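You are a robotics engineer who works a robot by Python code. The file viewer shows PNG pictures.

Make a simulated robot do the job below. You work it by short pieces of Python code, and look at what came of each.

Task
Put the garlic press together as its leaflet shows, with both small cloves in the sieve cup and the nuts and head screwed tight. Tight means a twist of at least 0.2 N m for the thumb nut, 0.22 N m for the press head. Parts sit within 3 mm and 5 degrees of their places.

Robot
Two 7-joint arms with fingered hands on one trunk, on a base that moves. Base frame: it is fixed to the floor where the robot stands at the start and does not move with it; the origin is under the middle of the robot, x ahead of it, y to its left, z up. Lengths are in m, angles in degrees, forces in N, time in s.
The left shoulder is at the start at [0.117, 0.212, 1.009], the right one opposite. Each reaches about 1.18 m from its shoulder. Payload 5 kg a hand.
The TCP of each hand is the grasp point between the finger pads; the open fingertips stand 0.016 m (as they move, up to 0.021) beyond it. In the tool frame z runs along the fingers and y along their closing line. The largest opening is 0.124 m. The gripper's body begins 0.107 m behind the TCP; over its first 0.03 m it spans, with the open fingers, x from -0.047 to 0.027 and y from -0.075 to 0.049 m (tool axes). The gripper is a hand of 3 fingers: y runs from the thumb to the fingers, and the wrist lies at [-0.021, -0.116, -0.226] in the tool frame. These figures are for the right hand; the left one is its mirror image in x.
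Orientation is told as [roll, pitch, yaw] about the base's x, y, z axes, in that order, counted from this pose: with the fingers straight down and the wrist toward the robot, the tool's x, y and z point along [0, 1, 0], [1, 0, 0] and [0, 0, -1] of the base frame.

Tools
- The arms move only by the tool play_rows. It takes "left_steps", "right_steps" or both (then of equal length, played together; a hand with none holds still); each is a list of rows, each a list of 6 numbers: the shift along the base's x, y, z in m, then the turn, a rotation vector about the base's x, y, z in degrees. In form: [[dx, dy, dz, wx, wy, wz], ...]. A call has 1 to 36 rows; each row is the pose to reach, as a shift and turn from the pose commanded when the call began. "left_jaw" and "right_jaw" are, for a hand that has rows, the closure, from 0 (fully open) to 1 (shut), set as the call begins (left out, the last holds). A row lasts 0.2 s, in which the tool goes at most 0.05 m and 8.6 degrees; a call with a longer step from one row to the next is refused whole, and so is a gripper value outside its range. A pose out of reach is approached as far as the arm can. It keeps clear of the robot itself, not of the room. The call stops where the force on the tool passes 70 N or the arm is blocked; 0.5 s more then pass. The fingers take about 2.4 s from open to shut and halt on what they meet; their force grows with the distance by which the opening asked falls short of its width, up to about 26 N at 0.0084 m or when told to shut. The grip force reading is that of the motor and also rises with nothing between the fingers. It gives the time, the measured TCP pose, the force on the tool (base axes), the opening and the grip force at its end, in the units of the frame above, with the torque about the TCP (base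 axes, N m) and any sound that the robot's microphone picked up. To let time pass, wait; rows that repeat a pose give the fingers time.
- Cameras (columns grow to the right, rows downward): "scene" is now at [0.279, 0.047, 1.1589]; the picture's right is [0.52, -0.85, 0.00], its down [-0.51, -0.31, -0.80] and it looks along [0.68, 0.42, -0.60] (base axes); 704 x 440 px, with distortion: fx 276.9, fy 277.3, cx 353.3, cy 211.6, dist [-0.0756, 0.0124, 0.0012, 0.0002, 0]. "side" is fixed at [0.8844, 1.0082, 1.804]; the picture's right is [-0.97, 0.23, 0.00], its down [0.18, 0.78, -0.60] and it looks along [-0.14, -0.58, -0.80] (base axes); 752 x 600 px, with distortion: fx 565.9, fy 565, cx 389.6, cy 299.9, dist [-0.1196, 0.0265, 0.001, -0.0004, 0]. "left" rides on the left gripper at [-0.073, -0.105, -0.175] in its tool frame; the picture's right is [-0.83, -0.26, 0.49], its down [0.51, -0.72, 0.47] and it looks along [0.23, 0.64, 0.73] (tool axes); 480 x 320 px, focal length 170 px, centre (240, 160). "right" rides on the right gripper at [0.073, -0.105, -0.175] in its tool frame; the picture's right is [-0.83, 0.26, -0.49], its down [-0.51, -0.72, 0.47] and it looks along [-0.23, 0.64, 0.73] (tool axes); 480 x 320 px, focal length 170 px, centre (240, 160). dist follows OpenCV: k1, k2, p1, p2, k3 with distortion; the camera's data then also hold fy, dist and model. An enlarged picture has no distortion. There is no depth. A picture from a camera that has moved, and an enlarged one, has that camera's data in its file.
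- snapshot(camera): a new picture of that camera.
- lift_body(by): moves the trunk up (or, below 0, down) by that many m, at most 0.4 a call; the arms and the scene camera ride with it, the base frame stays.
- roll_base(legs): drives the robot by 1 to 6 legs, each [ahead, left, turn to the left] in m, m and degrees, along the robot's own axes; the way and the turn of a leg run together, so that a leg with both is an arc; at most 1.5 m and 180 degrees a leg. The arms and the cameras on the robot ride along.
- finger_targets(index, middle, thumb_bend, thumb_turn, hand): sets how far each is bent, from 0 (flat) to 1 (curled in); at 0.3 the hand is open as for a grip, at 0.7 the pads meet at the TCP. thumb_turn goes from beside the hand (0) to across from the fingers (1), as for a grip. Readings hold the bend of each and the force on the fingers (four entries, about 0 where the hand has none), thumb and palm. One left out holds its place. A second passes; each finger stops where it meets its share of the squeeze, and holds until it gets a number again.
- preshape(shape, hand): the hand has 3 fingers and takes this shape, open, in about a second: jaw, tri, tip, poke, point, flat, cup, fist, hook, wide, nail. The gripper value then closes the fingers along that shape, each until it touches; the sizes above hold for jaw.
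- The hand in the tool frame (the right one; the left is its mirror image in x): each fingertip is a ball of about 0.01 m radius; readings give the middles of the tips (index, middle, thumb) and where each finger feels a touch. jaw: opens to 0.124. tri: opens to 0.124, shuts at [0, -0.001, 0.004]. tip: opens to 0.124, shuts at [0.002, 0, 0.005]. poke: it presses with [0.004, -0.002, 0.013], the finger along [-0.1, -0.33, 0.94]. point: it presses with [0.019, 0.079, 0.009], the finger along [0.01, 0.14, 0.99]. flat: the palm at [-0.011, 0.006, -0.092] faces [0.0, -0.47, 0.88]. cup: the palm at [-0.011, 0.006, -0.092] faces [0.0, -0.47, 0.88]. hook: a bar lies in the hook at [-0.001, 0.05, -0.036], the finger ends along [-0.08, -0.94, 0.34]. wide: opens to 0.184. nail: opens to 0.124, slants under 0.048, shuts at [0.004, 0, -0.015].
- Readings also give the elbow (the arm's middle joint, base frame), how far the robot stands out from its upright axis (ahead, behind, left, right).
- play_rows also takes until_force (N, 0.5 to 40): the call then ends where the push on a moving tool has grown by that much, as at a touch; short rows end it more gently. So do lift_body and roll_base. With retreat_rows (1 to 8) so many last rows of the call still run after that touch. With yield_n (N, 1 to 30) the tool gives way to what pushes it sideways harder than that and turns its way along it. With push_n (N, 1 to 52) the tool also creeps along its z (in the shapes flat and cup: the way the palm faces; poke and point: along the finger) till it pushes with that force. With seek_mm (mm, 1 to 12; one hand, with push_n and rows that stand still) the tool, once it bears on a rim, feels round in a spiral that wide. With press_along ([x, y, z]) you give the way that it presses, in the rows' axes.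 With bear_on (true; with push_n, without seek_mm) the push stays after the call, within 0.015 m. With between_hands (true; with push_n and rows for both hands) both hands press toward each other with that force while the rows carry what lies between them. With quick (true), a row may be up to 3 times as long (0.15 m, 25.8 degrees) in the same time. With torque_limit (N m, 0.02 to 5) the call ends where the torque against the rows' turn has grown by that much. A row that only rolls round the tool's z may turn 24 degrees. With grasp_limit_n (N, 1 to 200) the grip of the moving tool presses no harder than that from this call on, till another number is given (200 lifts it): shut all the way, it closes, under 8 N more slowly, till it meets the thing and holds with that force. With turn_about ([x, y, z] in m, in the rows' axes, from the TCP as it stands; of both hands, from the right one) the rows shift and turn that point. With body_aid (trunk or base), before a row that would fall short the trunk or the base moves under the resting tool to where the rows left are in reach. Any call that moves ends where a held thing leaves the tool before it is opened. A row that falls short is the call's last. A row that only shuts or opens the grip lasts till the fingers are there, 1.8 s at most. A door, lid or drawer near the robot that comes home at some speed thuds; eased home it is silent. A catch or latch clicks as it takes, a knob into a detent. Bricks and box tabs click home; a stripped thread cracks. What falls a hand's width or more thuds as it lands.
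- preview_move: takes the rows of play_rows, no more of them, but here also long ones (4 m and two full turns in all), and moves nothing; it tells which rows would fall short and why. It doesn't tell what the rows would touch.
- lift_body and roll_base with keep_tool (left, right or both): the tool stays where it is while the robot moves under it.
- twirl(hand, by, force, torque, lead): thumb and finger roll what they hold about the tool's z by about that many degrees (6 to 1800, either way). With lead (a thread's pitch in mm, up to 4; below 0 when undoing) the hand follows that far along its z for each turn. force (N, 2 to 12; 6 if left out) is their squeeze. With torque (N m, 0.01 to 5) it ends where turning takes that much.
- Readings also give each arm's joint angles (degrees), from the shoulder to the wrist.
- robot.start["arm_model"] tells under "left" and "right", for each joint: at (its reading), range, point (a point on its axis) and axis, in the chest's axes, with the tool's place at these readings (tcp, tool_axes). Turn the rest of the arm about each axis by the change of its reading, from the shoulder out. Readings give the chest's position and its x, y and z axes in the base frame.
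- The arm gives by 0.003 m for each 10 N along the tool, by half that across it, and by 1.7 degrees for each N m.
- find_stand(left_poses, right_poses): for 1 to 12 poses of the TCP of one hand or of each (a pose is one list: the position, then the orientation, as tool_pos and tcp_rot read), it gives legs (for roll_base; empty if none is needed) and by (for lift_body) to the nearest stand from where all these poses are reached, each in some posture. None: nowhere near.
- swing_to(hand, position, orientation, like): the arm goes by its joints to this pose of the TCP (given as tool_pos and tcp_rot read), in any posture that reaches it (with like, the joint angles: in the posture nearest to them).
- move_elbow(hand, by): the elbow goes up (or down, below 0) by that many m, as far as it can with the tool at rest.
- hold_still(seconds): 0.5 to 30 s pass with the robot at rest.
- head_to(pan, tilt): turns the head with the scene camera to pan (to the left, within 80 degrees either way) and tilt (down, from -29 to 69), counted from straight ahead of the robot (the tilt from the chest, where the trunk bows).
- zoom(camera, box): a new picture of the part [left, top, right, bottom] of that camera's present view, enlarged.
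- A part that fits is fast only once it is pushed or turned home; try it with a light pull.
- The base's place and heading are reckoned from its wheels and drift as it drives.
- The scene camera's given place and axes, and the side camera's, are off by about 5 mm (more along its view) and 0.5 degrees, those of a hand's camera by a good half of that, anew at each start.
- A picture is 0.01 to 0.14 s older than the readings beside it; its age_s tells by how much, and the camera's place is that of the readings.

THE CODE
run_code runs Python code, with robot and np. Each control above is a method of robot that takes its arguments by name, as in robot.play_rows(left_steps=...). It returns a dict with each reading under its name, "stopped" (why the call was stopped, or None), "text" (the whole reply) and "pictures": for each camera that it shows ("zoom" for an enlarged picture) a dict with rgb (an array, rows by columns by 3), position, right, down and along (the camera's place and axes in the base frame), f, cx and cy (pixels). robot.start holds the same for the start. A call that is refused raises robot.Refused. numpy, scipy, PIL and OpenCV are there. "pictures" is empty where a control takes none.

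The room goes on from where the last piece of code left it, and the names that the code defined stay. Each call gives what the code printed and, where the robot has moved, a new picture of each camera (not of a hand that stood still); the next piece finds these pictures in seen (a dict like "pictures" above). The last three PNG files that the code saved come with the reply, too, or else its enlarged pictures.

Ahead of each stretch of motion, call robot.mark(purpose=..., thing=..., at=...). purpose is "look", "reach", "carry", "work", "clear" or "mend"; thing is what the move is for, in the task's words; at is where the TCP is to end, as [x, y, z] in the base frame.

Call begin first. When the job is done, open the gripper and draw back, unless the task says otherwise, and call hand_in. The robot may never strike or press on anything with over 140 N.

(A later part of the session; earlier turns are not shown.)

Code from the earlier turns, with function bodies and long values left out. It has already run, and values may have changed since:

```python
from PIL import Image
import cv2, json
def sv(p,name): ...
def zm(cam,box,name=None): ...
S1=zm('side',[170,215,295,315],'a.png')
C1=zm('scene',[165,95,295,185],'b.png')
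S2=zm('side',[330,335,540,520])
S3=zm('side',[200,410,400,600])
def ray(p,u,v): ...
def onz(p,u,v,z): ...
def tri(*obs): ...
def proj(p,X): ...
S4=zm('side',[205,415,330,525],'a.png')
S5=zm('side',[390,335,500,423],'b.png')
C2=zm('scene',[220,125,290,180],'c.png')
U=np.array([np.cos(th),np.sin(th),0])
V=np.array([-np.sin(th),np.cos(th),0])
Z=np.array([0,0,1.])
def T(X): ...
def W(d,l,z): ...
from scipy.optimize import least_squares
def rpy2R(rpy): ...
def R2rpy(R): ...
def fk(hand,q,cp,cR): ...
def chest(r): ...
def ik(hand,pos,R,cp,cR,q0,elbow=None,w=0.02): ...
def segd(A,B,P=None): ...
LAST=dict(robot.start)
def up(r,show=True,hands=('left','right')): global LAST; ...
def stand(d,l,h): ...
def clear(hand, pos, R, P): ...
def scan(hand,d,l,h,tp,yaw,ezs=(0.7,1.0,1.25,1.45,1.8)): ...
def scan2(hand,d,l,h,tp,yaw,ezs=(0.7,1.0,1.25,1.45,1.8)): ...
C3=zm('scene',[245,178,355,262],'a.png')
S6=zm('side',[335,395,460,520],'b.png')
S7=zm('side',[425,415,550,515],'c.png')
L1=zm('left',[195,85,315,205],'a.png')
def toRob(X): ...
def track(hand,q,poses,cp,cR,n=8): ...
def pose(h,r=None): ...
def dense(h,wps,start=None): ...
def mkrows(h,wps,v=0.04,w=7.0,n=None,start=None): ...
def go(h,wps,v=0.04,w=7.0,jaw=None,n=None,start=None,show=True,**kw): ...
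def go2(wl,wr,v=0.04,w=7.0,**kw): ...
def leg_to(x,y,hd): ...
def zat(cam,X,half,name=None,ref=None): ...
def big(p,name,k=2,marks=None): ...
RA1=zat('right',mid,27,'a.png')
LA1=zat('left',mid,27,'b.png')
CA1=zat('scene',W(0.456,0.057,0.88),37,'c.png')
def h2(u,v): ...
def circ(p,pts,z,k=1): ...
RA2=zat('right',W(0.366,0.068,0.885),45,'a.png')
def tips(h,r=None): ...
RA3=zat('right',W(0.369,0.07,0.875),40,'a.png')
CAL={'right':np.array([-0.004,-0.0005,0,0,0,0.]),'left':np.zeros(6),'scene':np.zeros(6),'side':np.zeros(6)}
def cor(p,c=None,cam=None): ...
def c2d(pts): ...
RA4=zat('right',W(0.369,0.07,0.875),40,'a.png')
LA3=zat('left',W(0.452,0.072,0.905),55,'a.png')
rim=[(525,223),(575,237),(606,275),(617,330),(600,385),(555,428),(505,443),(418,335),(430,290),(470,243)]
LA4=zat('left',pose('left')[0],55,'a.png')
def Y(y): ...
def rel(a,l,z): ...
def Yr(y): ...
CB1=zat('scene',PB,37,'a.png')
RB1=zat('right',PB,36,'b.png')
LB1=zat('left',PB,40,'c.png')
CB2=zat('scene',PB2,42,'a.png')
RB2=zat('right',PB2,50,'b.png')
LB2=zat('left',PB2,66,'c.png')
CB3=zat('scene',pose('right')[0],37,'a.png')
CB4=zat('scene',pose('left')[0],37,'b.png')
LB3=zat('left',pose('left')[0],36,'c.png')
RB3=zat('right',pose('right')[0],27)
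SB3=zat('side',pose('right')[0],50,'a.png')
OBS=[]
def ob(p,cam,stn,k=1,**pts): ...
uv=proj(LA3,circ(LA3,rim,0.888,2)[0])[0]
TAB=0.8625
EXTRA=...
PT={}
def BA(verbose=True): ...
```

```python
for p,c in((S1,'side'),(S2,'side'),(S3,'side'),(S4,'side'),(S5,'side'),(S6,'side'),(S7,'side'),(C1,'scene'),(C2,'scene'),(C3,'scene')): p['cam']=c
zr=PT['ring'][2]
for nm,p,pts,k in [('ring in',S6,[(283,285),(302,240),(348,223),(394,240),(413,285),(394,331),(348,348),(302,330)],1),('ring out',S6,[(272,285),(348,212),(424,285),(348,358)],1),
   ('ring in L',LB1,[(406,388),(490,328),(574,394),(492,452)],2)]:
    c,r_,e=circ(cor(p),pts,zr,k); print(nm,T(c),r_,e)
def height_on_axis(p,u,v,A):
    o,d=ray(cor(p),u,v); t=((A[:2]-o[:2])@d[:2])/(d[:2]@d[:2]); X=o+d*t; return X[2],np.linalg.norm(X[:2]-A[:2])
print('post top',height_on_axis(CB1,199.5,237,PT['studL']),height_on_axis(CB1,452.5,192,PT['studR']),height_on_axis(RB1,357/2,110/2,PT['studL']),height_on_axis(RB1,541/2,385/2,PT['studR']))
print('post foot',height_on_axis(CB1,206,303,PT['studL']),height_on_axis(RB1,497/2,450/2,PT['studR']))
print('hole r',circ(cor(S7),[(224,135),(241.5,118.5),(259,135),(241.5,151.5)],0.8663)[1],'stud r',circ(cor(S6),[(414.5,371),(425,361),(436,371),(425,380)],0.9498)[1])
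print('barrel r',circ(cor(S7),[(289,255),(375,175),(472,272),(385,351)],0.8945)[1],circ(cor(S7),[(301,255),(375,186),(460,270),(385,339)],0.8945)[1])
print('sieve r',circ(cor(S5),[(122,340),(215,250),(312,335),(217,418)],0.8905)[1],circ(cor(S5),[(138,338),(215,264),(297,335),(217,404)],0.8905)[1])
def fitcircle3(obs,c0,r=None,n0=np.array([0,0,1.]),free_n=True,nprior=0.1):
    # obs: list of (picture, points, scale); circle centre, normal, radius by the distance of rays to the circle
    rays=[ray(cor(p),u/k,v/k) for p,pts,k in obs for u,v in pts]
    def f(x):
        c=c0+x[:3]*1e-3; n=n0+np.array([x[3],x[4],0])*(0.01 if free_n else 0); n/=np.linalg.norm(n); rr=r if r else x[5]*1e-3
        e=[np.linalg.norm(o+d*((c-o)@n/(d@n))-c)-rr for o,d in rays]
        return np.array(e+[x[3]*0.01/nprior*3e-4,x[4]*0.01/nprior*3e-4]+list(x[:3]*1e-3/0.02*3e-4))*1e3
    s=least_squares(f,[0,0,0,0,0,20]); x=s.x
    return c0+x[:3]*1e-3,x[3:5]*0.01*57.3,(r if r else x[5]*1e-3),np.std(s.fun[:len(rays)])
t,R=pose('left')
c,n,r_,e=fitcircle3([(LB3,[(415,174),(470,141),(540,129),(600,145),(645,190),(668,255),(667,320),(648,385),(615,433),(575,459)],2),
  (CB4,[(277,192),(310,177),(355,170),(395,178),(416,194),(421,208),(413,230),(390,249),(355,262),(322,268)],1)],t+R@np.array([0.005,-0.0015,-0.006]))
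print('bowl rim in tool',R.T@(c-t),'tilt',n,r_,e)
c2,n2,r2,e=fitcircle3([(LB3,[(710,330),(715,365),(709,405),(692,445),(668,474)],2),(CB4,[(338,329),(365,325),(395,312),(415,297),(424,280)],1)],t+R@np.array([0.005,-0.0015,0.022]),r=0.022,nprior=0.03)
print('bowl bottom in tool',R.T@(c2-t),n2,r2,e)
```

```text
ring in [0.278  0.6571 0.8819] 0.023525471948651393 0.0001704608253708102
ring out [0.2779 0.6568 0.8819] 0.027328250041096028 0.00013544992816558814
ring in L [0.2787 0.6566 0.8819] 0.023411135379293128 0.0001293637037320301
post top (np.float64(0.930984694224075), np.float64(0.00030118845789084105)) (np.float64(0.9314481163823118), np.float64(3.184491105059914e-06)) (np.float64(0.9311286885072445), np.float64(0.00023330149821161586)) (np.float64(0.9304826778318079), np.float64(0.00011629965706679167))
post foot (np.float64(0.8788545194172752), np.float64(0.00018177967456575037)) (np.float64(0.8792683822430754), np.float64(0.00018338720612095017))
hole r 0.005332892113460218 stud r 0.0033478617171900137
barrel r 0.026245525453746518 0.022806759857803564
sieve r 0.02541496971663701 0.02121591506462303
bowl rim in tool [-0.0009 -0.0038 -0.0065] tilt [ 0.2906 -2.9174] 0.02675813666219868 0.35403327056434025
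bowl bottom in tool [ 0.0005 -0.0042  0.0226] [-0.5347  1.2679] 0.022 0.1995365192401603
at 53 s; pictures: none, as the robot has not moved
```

```python
def ring3(c,r,n=np.array([0,0,1.]),m=48):
    n=n/np.linalg.norm(n); a=np.cross(n,[1,0,0]);a/=np.linalg.norm(a);b=np.cross(n,a)
    t=np.linspace(0,2*np.pi,m,endpoint=False); return c+r*(np.outer(np.cos(t),a)+np.outer(np.sin(t),b))
def over(p,name,sets,k=2,cal=True):
    im=cv2.resize(p['rgb'],None,fx=k,fy=k,interpolation=cv2.INTER_CUBIC) if k!=1 else p['rgb'].copy()
    q=cor(p) if cal else p
    for X,col in zip(sets,[(255,0,0),(0,255,0),(0,160,255),(255,0,255),(255,255,0),(255,255,255)]):
        for u,v in proj(q,X): cv2.circle(im,(int(round(u*k*4)),int(round(v*k*4))),5,col,-1,cv2.LINE_AA,2)
    Image.fromarray(im).save(name)
def intool(h,p,x): t,R=pose(h,p['st']); return t+R@np.array(x)
for p,nm in((LA4,'a.png'),(LB3,'b.png'),(CB4,'c.png')):
    over(p,nm,[np.r_[ring3(intool('left',p,[0.0,-0.003,-0.0045]),0.0275),ring3(intool('left',p,[0.0,-0.003,0.023]),0.022)],
               np.r_[ring3(intool('left',p,[0.0055,-0.0013,-0.0045]),0.0275)],tips('left',p['st'])])
```

```text
at 53 s; pictures: a.png, b.png, c.png
```

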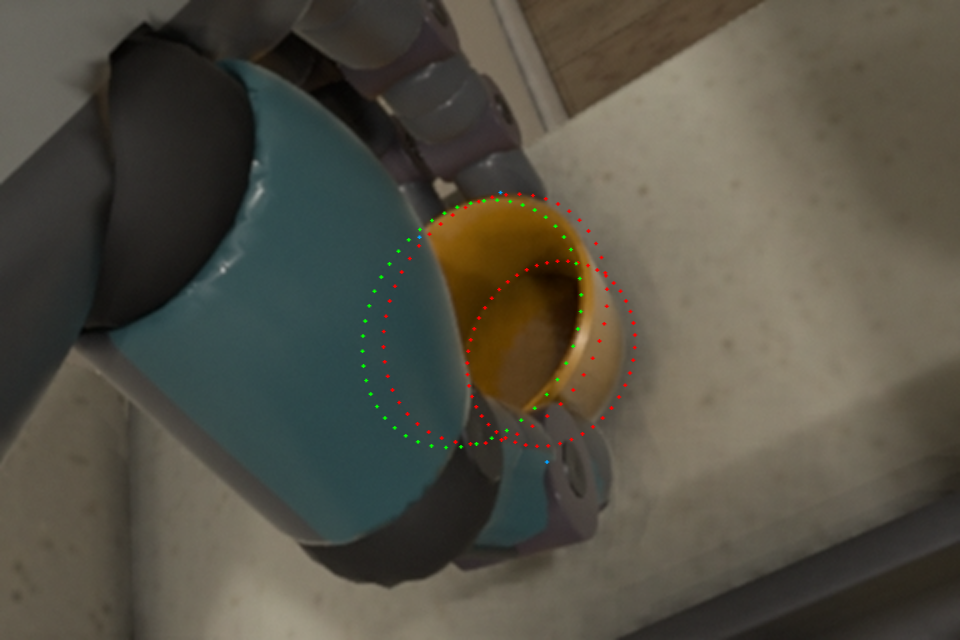

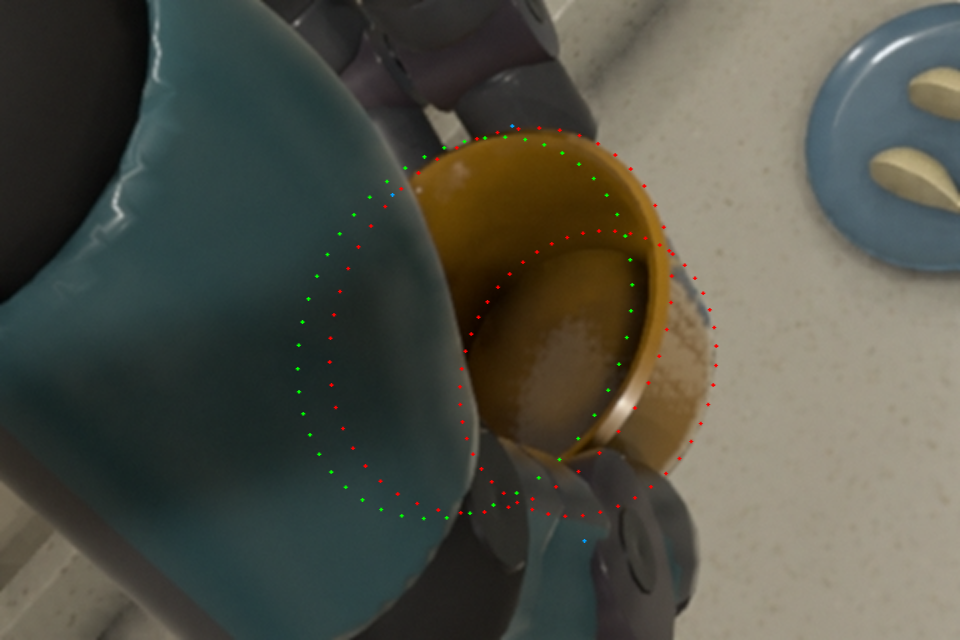

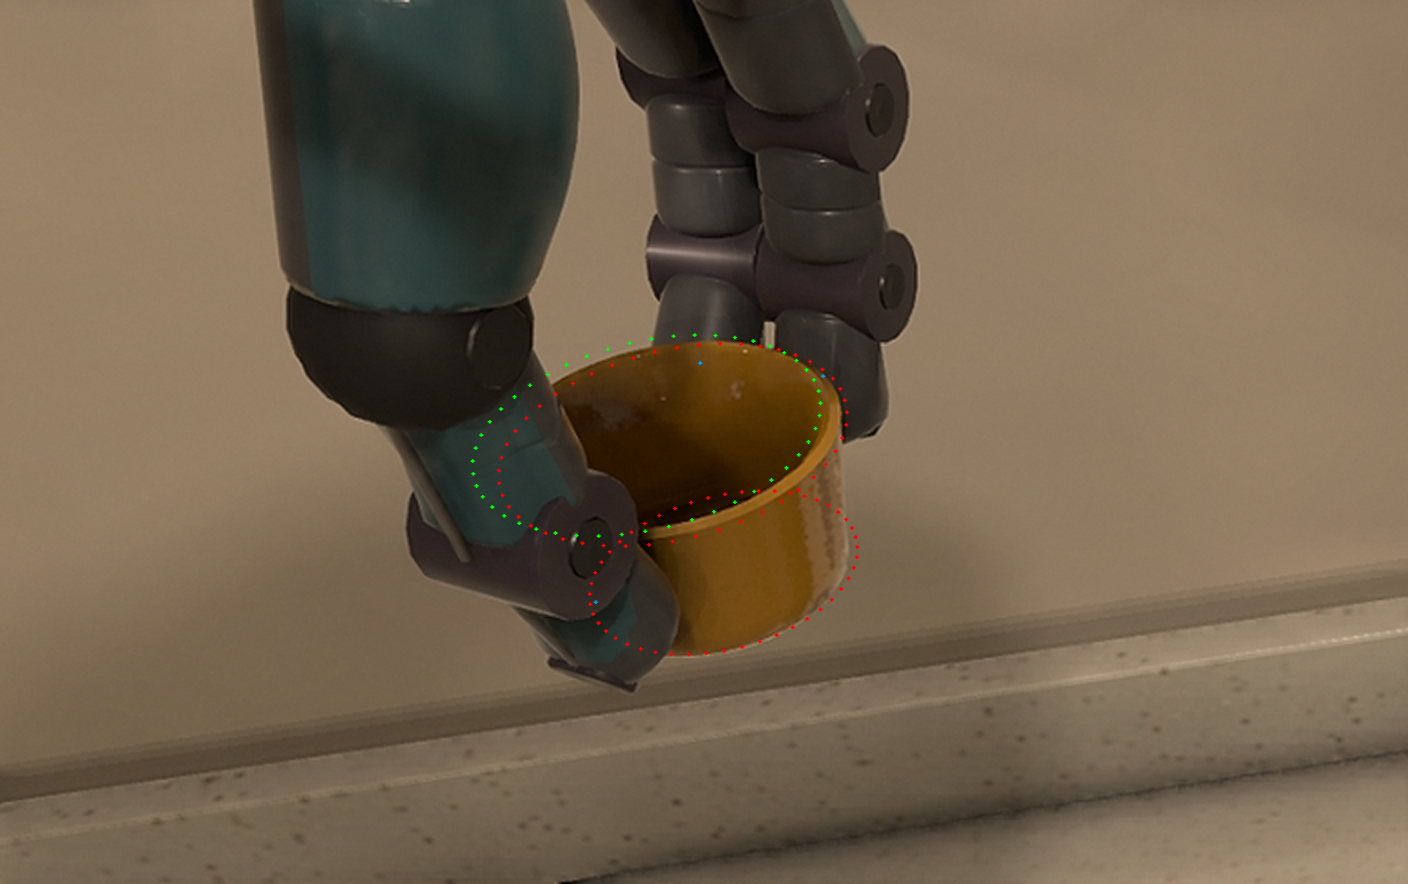

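```python
def tcp_for(X,R,off): return np.array(X)-R@np.array(off)
bo=np.array([0.0008,-0.003,0.023]); RB=Y(0)
Xr=PT['ring'].copy()
tgt=tcp_for([Xr[0],Xr[1],0.889],RB,bo)
cp,cR=chest(LAST)
wl=[(tgt+np.array([0,0,0.16])+0.05*V,Y(-5)),(tgt+np.array([0,0,0.07]),RB),(tgt,RB)]
track('left',np.array(LAST['left_joint angles']),wl,cp,cR)
robot.mark(purpose='carry',thing='bowl',at=list(tgt-0.01*Z))
r=go('left',wl,v=0.033)
print('err',np.array(r['left_tool_pos'])-tgt)
LB4=zat('left',Xr,40,'a.png'); CB6=zat('scene',Xr,37,'b.png'); RB4=zat('right',Xr,27,'c.png')
```

```text
left [0.2807 0.706  1.072 ] q [ 115.   31. -119.  123.   53.  -72.  107.] E [0.18 1.14 1.48] err 0.000 clear 0.193
  left [0.2807 0.656  0.982 ] q [ 106.   22. -120.  115.   47.  -75.  116.] E [0.21 1.07 1.42] err 0.000 clear 0.108
  left [0.2807 0.656  0.912 ] q [ 101.   20. -123.  111.   41.  -73.  119.] E [0.22 1.05 1.37] err 0.000 clear 0.095
t 57.2 stopped: None
  left pos [0.801, 0.6759, 0.9101] T [0.2812 0.657  0.9101] rot [-0.3, 0.0, 11.2] F [0.3, 0.6, -0.3] M [0.0, -0.04, -0.01] w 0.0436 gf 10.0
    q [101.2, 20.0, -123.9, 111.2, 41.4, -72.5, 119.7] elbowT [0.2187 1.0499 1.3732]
err [ 0.0002  0.0011 -0.0019]
at 57 s; pictures: scene, left, side, a.png, b.png, c.png
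```

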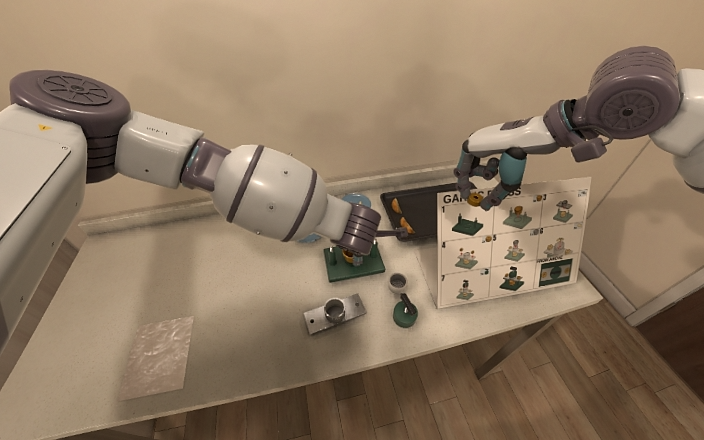

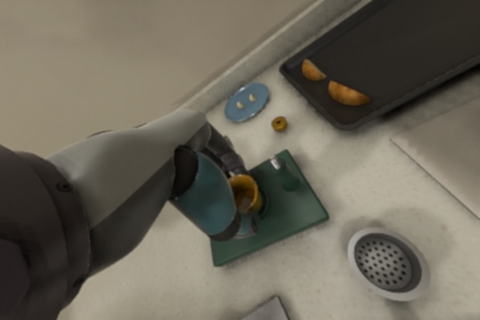

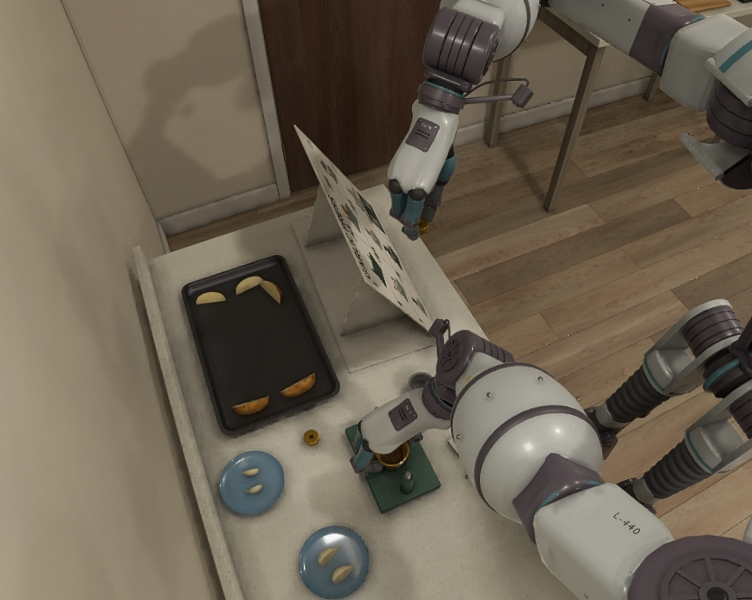

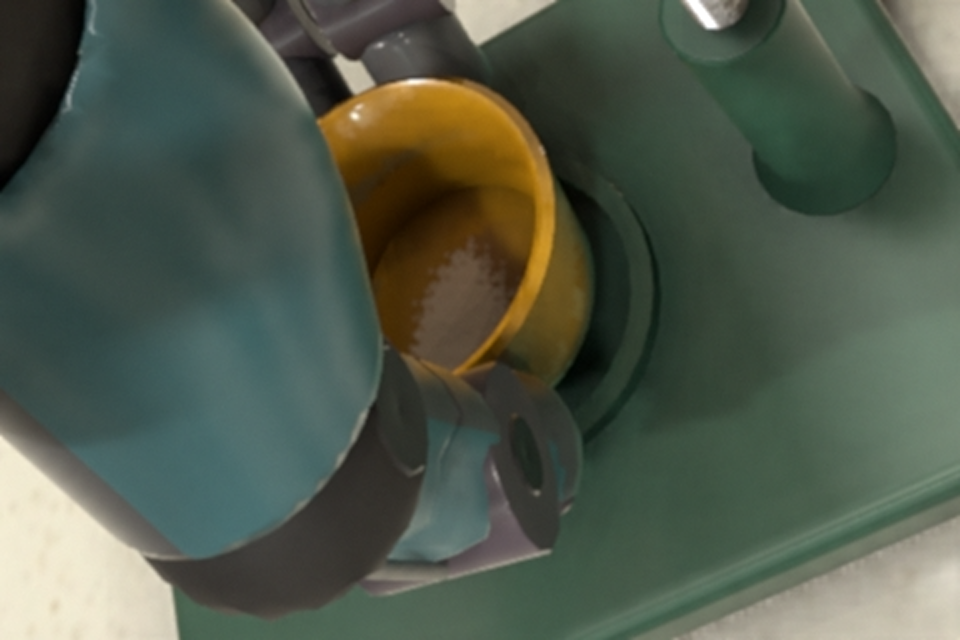

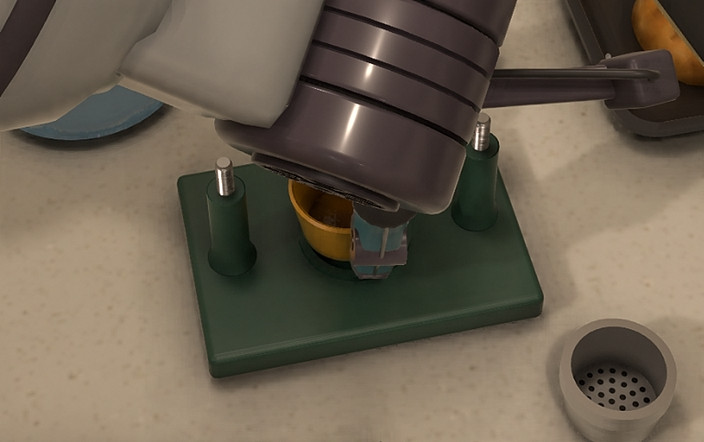

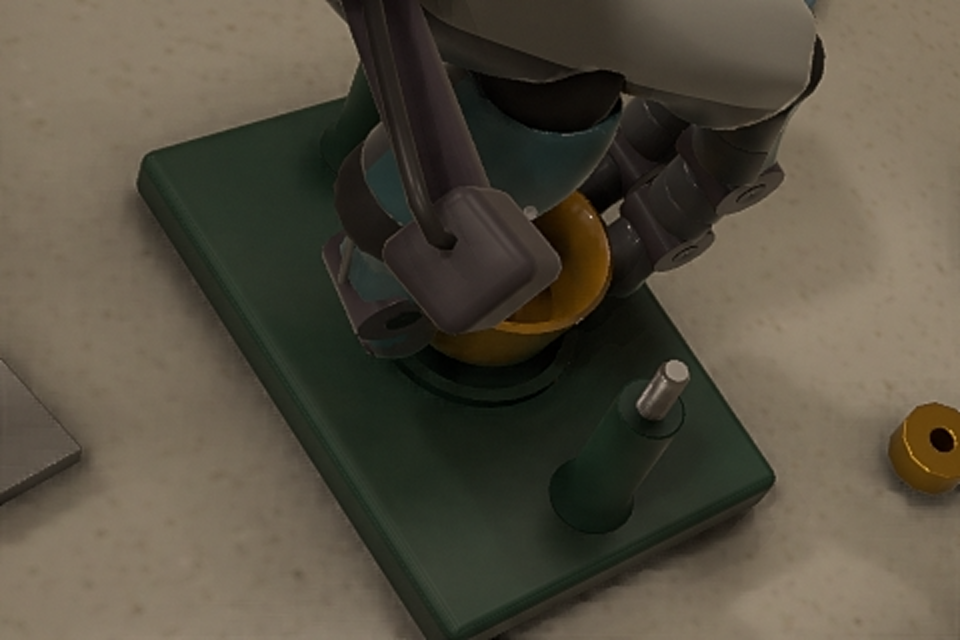

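```python
LB5=zat('left',0.5*(PT['studR']+PT['nut1']),32); SB4=zat('side',Xr,50)
b=intool('left',LB4,bo)
print(T(b),T(Xr))
sets=[ring3(b,0.022),ring3(Xr,0.0235),np.array([PT['studR'],PT['studL'],PT['nut1']]),ring3(b+0.0275*Z,0.0275)]
over(LB5,'a.png',sets[2:3]); over(SB4,'b.png',sets,k=1); over(RB4,'c.png',sets)
```

```text
[0.2782 0.6577 0.8871] [0.2777 0.6568 0.8819]
at 57 s; pictures: a.png, b.png, c.png
```

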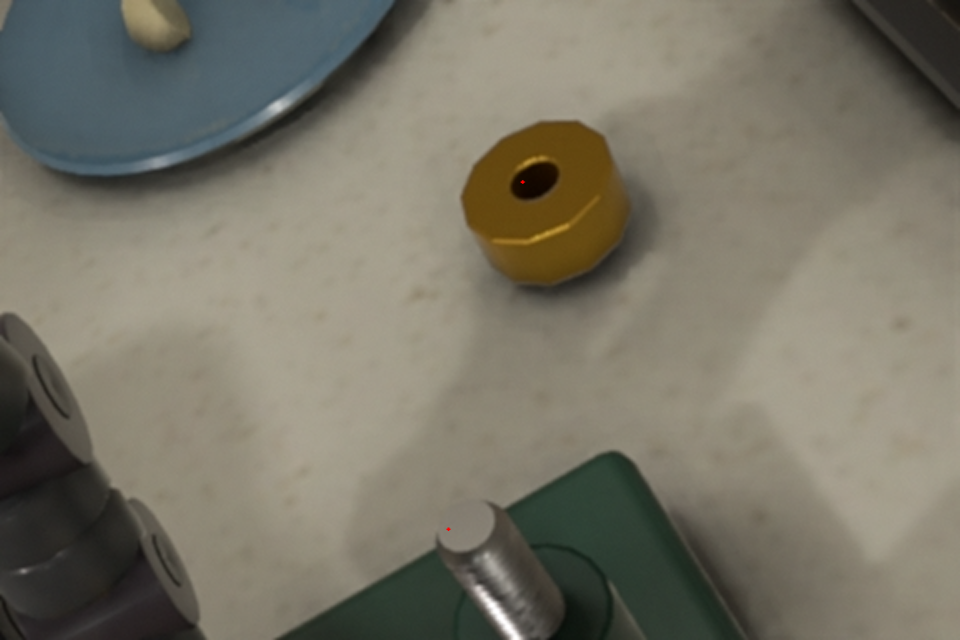

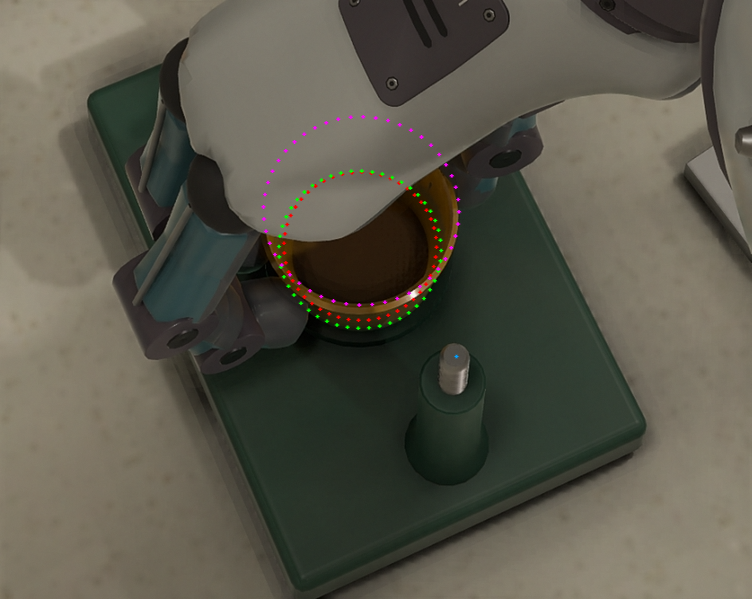

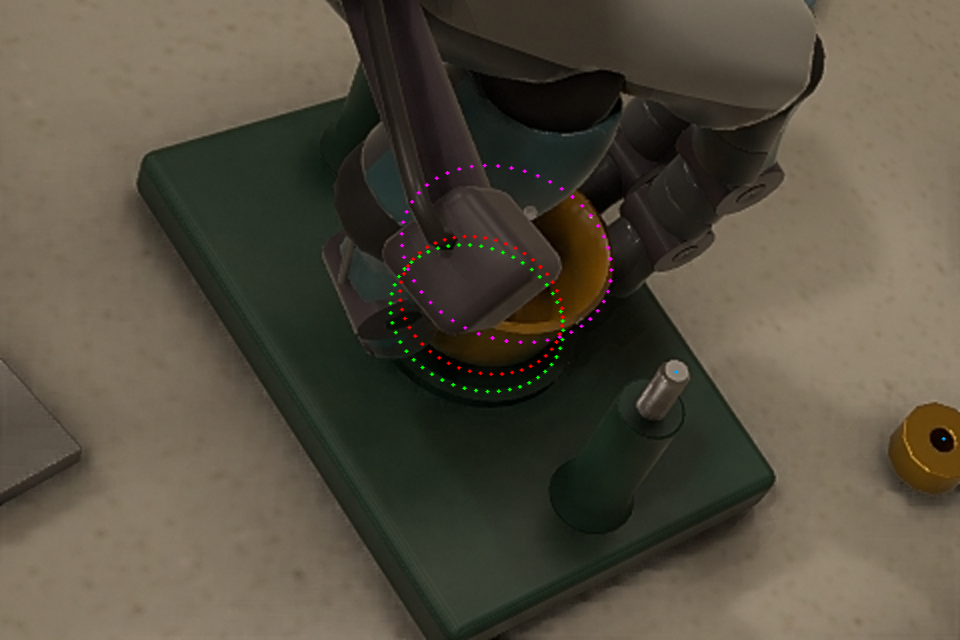

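```python
ob(LB5,'left','B',2,studR=(466,526),nut1=(534,179))
ob(CB6,'scene','B',studL=(223.5,162),studR=(483.5,118),sieve=(620.5,367,.6))
ob(RB4,'right','B',2,studR=(677,371),nut1=(942,439))
BA()
b=intool('left',LB4,bo)
c,n,r_,e=fitcircle3([(LB4,[(318,120),(360,94),(420,78),(480,85),(525,118),(550,165),(556,215),(549,275),(520,335),(470,372)],2),
 (SB4,[(268,243),(281,276),(315,305),(355,315),(400,307),(437,280),(457,240),(458,205),(445,175)],1),
 (RB4,[(580,190),(602,222),(611,265),(604,297),(580,323),(540,335),(500,331)],2),
 (CB6,[(289,185),(296,205),(315,224),(348,235)],1)],b+0.0275*Z)
t,R=pose('left'); print('rim',T(c),R.T@(c-t),n,r_,e)
c2,n2,r2,e2=fitcircle3([(LB4,[(590,245),(595,290),(585,340),(560,380)],2),(RB4,[(436,350),(465,363),(500,366),(530,358),(552,342)],2),(CB6,[(305,241),(322,255),(348,263)],1)],b,r=0.0215,nprior=0.02)
print('foot',T(c2),R.T@(c2-t),n2,r2,e2)
c3,n3,r3,e3=fitcircle3([(LB4,[(565,178),(605,210),(626,255),(629,305),(615,360),(585,398)],2),(RB4,[(420,361),(450,383),(490,392),(530,383),(556,357)],2)],PT['ring'],r=0.0235,nprior=0.001)
print('ring',T(c3),e3)
```

```text
scene 0 studL [ 1.2 -0.4]
    scene 0 barrel [-1.5  1.1]
    scene 0 sieve [-0.6  0.9]
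    left 0 holeR [ 0.9 -2. ]
    left 0 nut1 [-0.6 -0.9]
    side B barrel [ 0.8 -0.6]
    right A nut2 [-1.  0.]
    left A bowl [-1.7 -0.7]
    right A nut2 [0.7 0.7]
    scene B sieve [ 1.  -0.5]
    right B sieve [ 0.5 -0.8]
    left B barrel [ 0.3 -3.3]
    left B sieve [-0.7 -1.4]
cost 31.612945081682643 174
scene [ -0.04  -0.77 -14.95   0.23  -0.11   0.12] [1.5  1.44 1.46 0.08 0.13 0.13]
side [ 6.06 -7.88  3.49 -0.21  0.61  0.08] [4.86 5.64 2.92 0.34 0.29 0.16]
left [ 4.7  -1.88  3.73  0.04  0.07 -0.05] [0.92 0.94 1.55 0.13 0.1  0.1 ]
right [-1.98 -0.28  1.7   0.04 -0.   -0.15] [1.11 1.14 1.71 0.11 0.12 0.15]
{'0': array([ 1.5541, -4.5787,  0.225 ]), 'A': array([ 2.6163, -0.6736, -0.0119]), 'B': array([0., 0., 0.])}
barrel [0.1355 0.7373 0.8945] [0.7 0.7 1.7]
bowl [0.4529 0.072  0.8884] [2.6 3.7 1.8]
holeL [0.1267 0.7965 0.8664] [0.7 0.5 1.6]
holeR [0.1451 0.6782 0.8663] [0.6 0.5 1.5]
nut1 [0.3903 0.5646 0.8751] [0.7 0.6 1.4]
nut2 [0.3657 0.0699 0.8751] [2.6 3.5 1.4]
ring [0.278  0.6564 0.8819] [0.7 0.6 1.6]
sieve [0.1731 0.5609 0.8907] [0.7 0.6 1.6]
studL [0.2792 0.7169 0.9499] [0.6 0.5 1.5]
studR [0.2778 0.5968 0.9499] [0.5 0.5 1.5]
tR_nut [ 0.0007 -0.0015  0.003 ] [1.  0.8 1.8]
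rim [0.28   0.6597 0.915 ] [ 0.0027 -0.0012 -0.005 ] [ 1.4377 -2.9915] 0.02788700020205948 0.507882977861877
foot [0.2807 0.66   0.8833] [ 0.0031 -0.0005  0.0268] [-0.5515  0.3531] 0.0215 0.4721523642097398
ring [0.28   0.6574 0.8786] 0.2916078223111079
at 57 s; pictures: none, as the robot has not moved
```

```python
dv=-0.002*U-0.0036*V
rows=[[*(dv*0.6),0,0,0],[*(dv-0.001*Z),0,0,0]]+[[*(dv-z*Z),0,0,0] for z in np.arange(0.003,0.0141,0.0015)]
r=up(robot.play_rows(left_steps=rows,until_force=2.5),hands=('left',))
print(r['left_finger forces'],r.get('left_touch'))
SB5=zat('side',Xr,50); RB5=zat('right',Xr,27); CB7=zat('scene',Xr,37)
b=np.array([*PT['ring'][:2],0.8785])
sets=[ring3(b+0.0275*Z,0.0278),ring3(PT['ring'],0.0235)]
over(SB5,'a.png',sets,k=1); over(RB5,'b.png',sets); over(CB7,'c.png',sets)
```

```text
t 59.2 stopped: stopped in row 7 (left hand): the force on the tool changed by as much as was asked; the commanded pose now lies on the row's line, as far along as the tool got
  left pos [0.8005, 0.6704, 0.9043] T [0.2796 0.6517 0.9043] rot [-0.3, 0.0, 11.2] F [-0.5, 0.7, 0.8] M [0.02, 0.01, 0.04] w 0.0437 gf 9.8
    q [100.3, 19.5, -123.8, 110.5, 40.9, -72.6, 119.9] elbowT [0.2188 1.0472 1.3667]
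[5.3, 4.6, 0.0, 0.0, 9.6, 0.1] [[-0.0061, 0.0222, 0.0034], [0.0134, 0.0233, 0.0032], [0.0017, -0.0272, 0.002]]
at 59 s; pictures: scene, left, side, a.png, b.png, c.png
```

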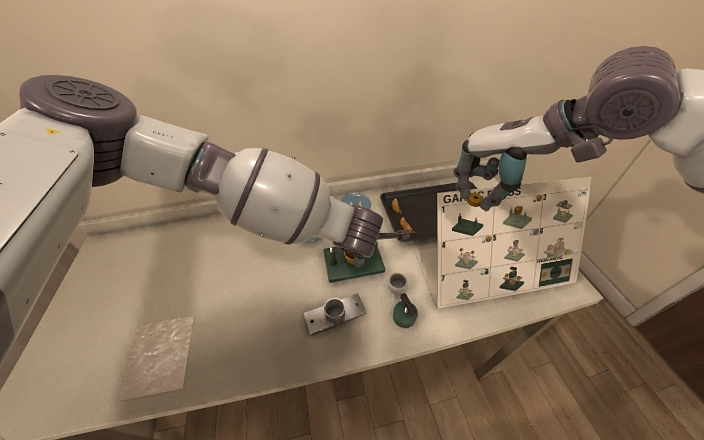

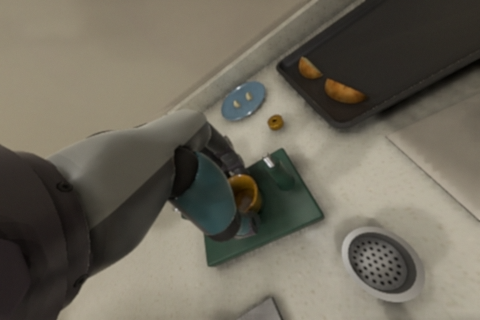

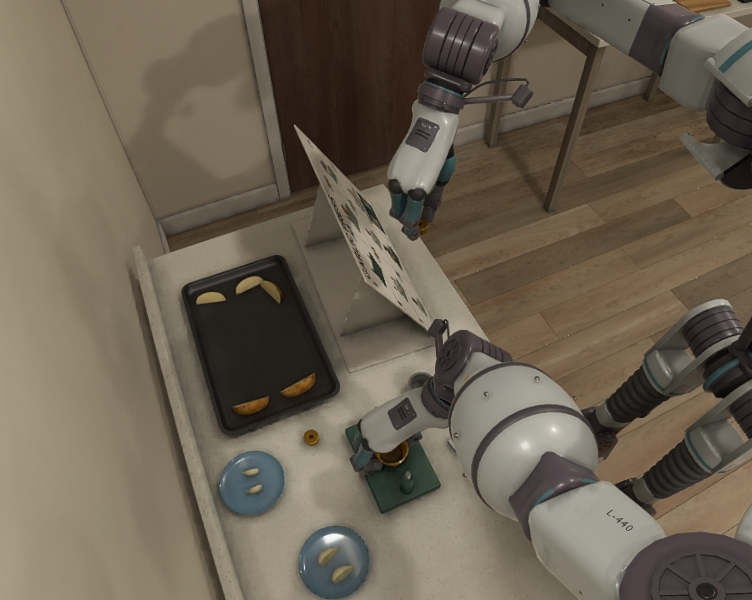

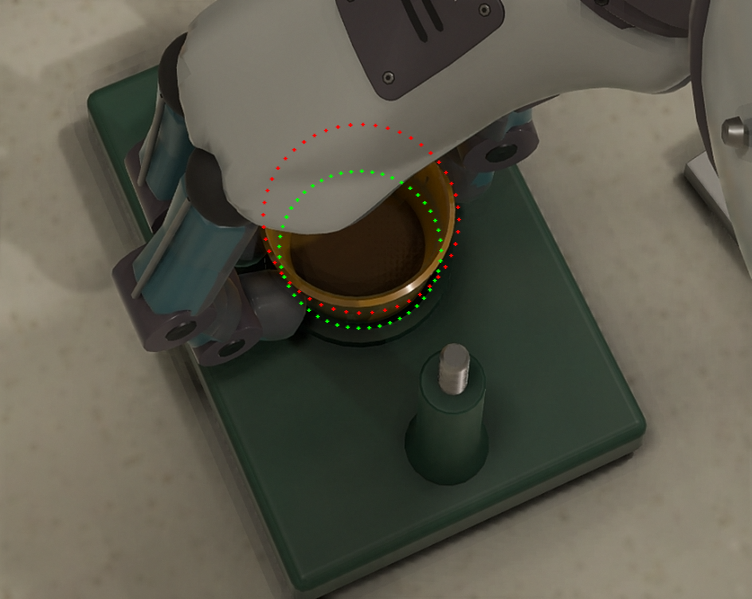

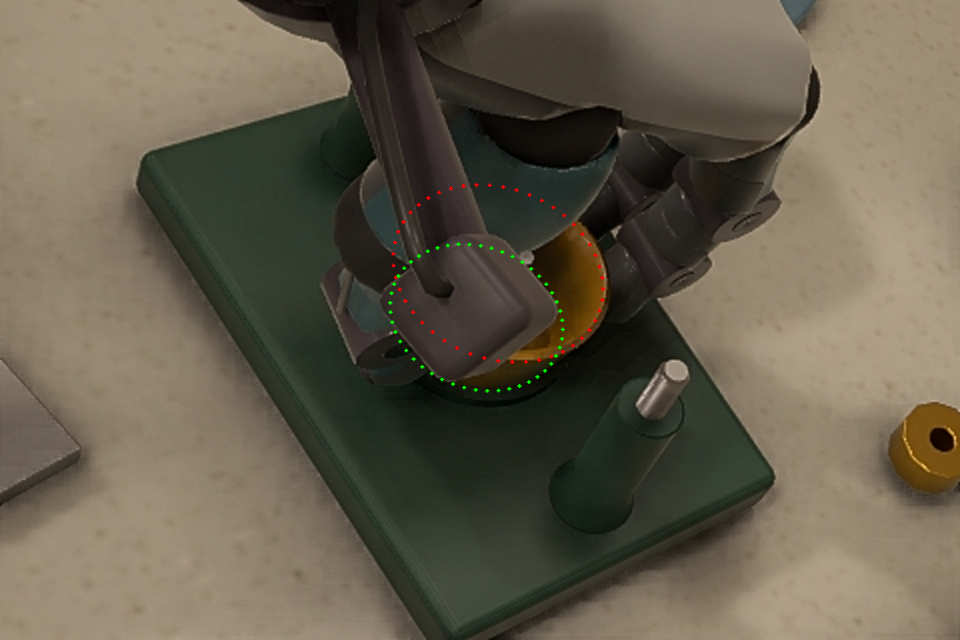

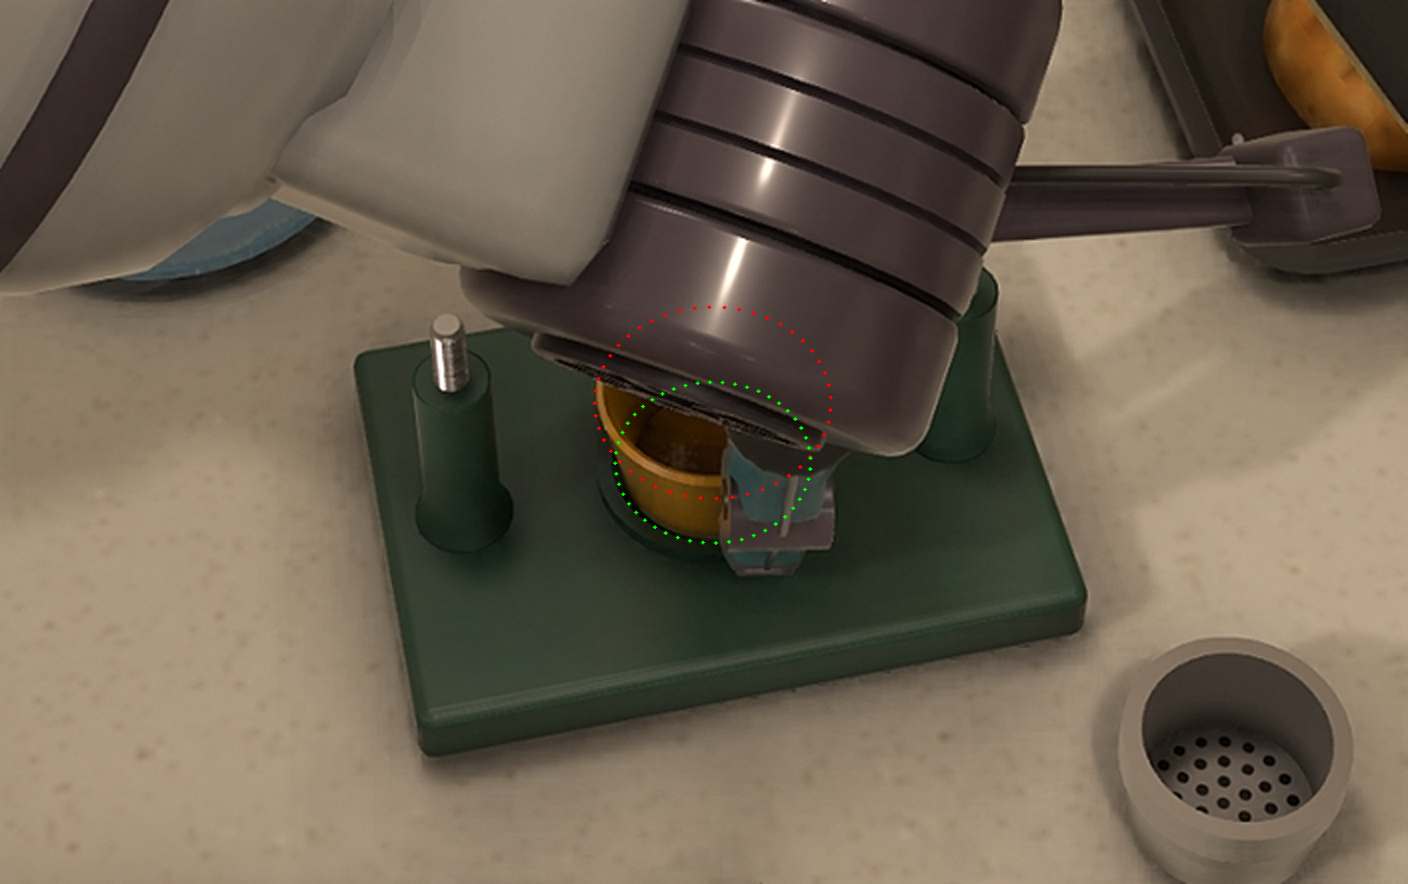

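```python
def crop(p,X,half,k,name,sets=(),gamma=0.7):
    q=cor(p); u,v=proj(q,X)[0]; H,Wd=p['rgb'].shape[:2]
    u0=int(np.clip(u-half*1.25,0,max(0,Wd-2.5*half))); v0=int(np.clip(v-half,0,max(0,H-2*half)))
    im=p['rgb'][v0:v0+int(2*half),u0:u0+int(2.5*half)]
    im=(255*(im/255.)**gamma).astype(np.uint8)
    im=cv2.resize(im,None,fx=k,fy=k,interpolation=cv2.INTER_CUBIC)
    q2=dict(p); q2['f']=p['f']*k; q2['cx']=(p['cx']-u0)*k; q2['cy']=(p['cy']-v0)*k; q2['rgb']=im
    over(q2,name,sets,k=1); return q2
LB6=zat('left',Xr,36)
K1=crop(CB7,Xr+0.01*Z,80,5,'a.png'); K2=crop(SB5,Xr+0.01*Z,130,3,'b.png'); K3=crop(LB6,Xr+0.01*Z,150,2.5,'c.png')
```

```text
at 59 s; pictures: a.png, b.png, c.png
```

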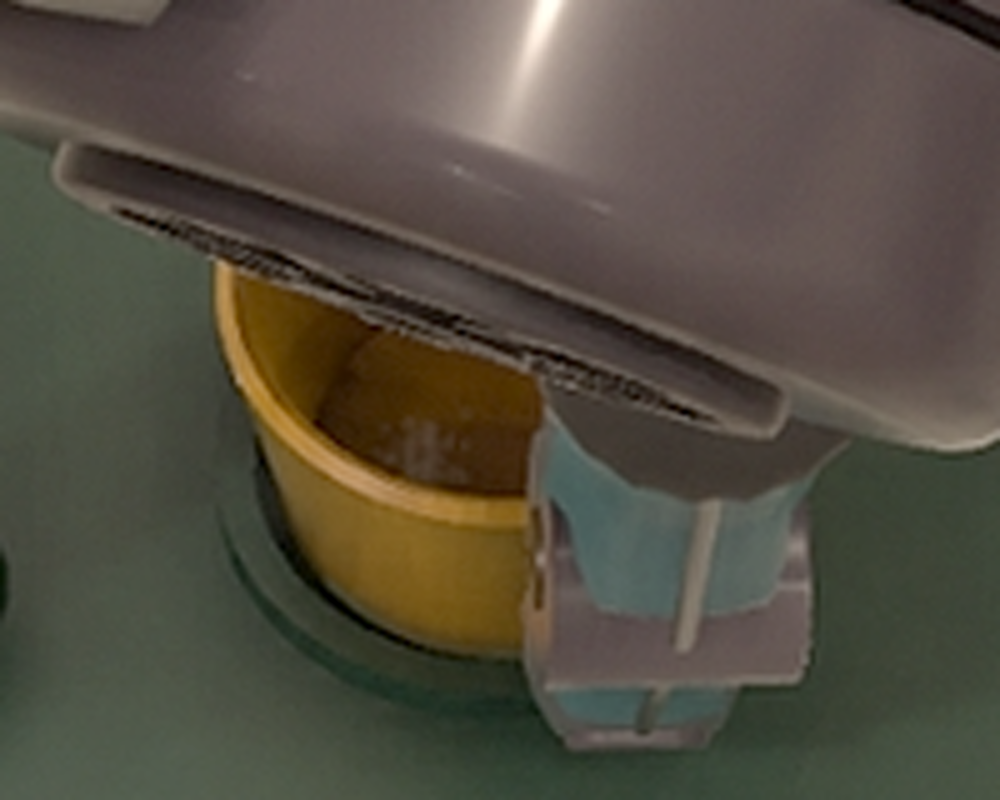

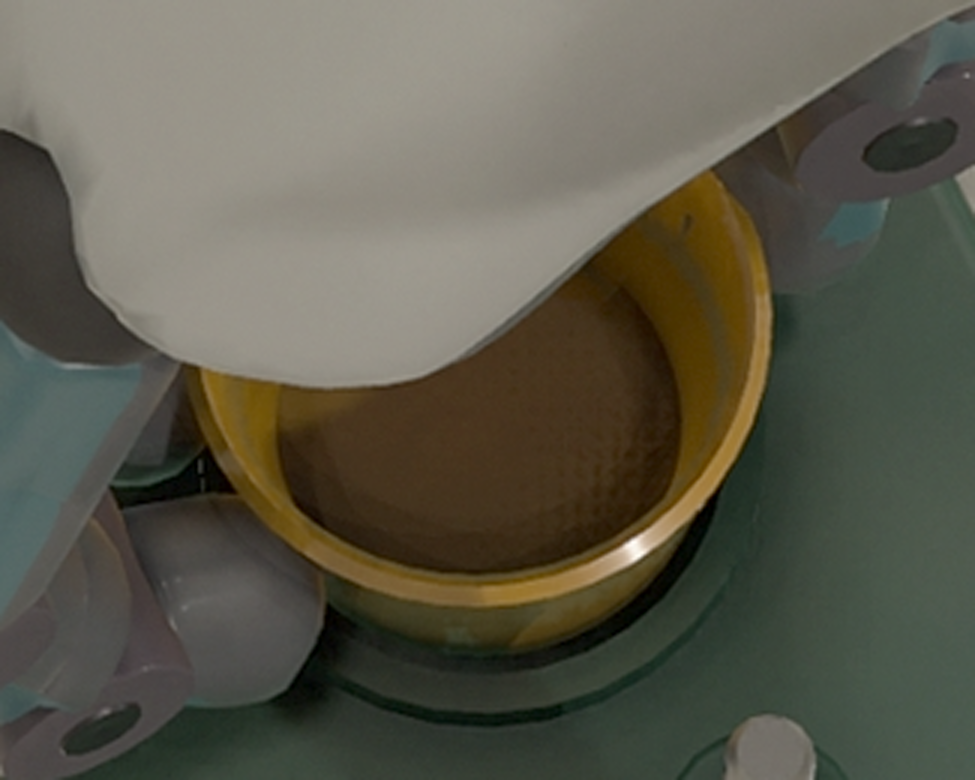

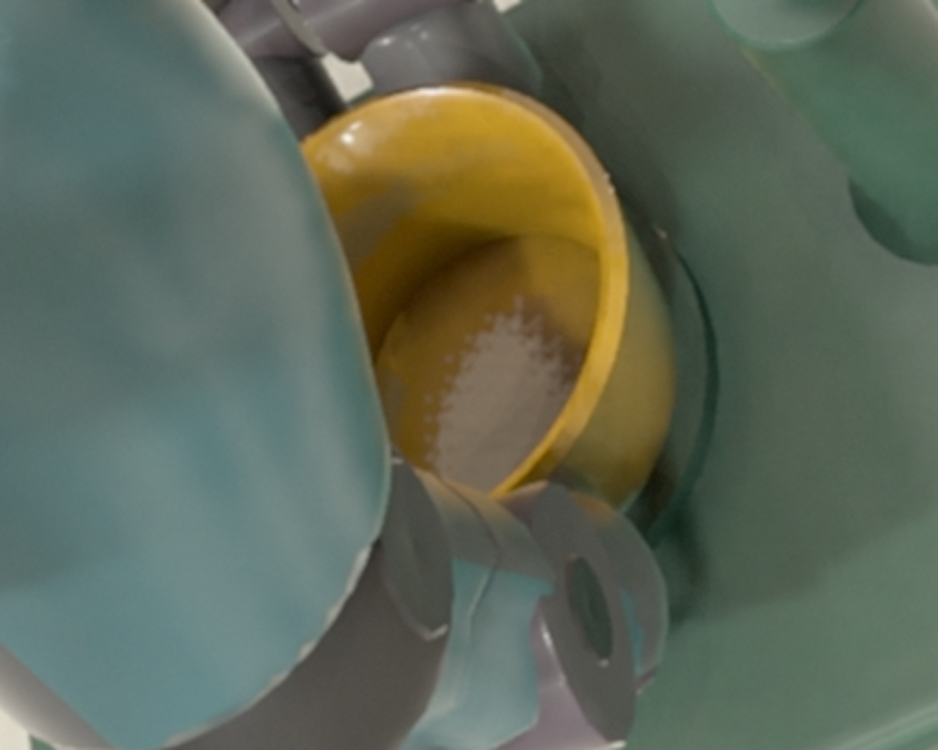

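```python
b=np.array([*PT['ring'][:2],0.882])
c2,n2,r2,e2=fitcircle3([(K1,[(312,565),(345,605),(400,635),(460,653),(520,658)],1),(K2,[(340,612),(400,642),(470,652),(540,645),(610,615),(660,570)],1),(K3,[(672,330),(677,385),(665,445),(640,490)],1)],b,nprior=0.02)
print('foot',T(c2),n2,r2,e2)
c3,n3,r3,e3=fitcircle3([(K1,[(257,450),(262,510),(290,565),(345,615),(400,642)],1),(K2,[(330,625),(400,660),(480,671),(560,660),(640,620),(700,550),(718,490)],1)],b,r=0.0235,nprior=0.001)
print('ring',T(c3),r3,e3)
c,n,r_,e=fitcircle3([(K1,[(215,280),(222,345),(260,425),(330,485),(420,520),(500,530)],1),(K2,[(190,385),(225,480),(300,555),(400,597),(490,606),(600,580),(700,505),(760,400),(772,310),(755,230),(715,172)],1),(K3,[(302,145),(360,105),(450,84),(530,95),(590,145),(622,215),(628,290),(610,380),(570,450),(520,485)],1)],b+0.028*Z)
print('rim',T(c),n,r_,e)
```

```text
foot [0.2783 0.6564 0.8797] [-0.1363 -0.4678] 0.02141986049199885 0.2583296017144782
ring [0.2785 0.657  0.8823] 0.0235 0.17432535777851405
rim [0.2788 0.656  0.908 ] [ 0.7054 -1.1387] 0.027578229992299502 0.35268122512775013
at 59 s; pictures: none, as the robot has not moved
```

```python
robot.mark(purpose='clear',thing='bowl',at=list(W(0.278,0.652,0.96)))
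r=up(robot.play_rows(left_steps=[[0]*6]*3,left_jaw=0.40),hands=('left',))
hv=PT['holeL']-PT['holeR']; yb=np.degrees(np.arctan2(-(hv@U),hv@V)); print('bridge yaw',yb)
Bc=0.5*(PT['holeL']+PT['holeR']); print(T(Bc))
RBr=Y(yb); tg=tcp_for([Bc[0],Bc[1],0.888],RBr,[0.004,-0.001,0])
wl=[(W(0.279,0.652,0.945),Y(0)),(W(0.225,0.665,0.985),Y(3)),(tg+0.05*Z,RBr),(tg,RBr)]
cp,cR=chest(LAST); track('left',np.array(LAST['left_joint angles']),wl,cp,cR)
robot.mark(purpose='reach',thing='bridge plate',at=list(tg))
r=go('left',wl,v=0.022)
print('err',T(r['left_tool_pos'])-T(tg))
LB7=zat('left',Bc,80,'a.png'); RB6=zat('right',Xr,27); SB6=zat('side',Xr,50)
b=np.array([*PT['ring'][:2],0.908]); sets=[ring3(b,0.0276)]
over(RB6,'b.png',sets); over(SB6,'c.png',sets,k=1)
```

```text
t 61.1 stopped: None
  left pos [0.8013, 0.6689, 0.9039] T [0.2801 0.6501 0.9039] rot [-0.3, 0.0, 11.2] F [0.7, -0.4, -0.1] M [-0.02, -0.03, 0.01] w 0.0729 gf 0.1
    q [100.3, 19.4, -123.7, 110.4, 41.0, -72.7, 119.8] elbowT [0.2203 1.0417 1.3668]
bridge yaw 8.839009640553046
[0.1359 0.7374 0.8664]
  left [0.279 0.652 0.945] q [ 104.   21. -122.  113.   44.  -74.  118.] E [0.22 1.05 1.39] err 0.000 clear 0.090
  left [0.225 0.665 0.985] q [ 106.   21. -120.  122.   47.  -82.  124.] E [0.21 1.06 1.42] err 0.000 clear 0.102
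  left [0.1375 0.7336 0.938 ] q [ 101.   24. -125.  133.   40.  -91.  139.] E [0.21 1.08 1.37] err 0.000 clear 0.150
  left [0.1375 0.7336 0.888 ] q [  97.   22. -128.  129.   36.  -90.  140.] E [0.21 1.07 1.33] err 0.000 clear 0.200
t 64.7 stopped: None
  left pos [0.6452, 0.7238, 0.8896] T [0.1378 0.7345 0.8896] rot [0.4, -0.1, 20.1] F [-0.7, -0.3, -1.0] M [0.01, 0.0, 0.01] w 0.073 gf 0.0
    q [94.3, 23.8, -125.7, 129.4, 34.7, -91.9, 137.6] elbowT [0.2097 1.0844 1.3175]
err [0.0003 0.001  0.0016]
at 65 s; pictures: scene, left, side, a.png, b.png, c.png
```

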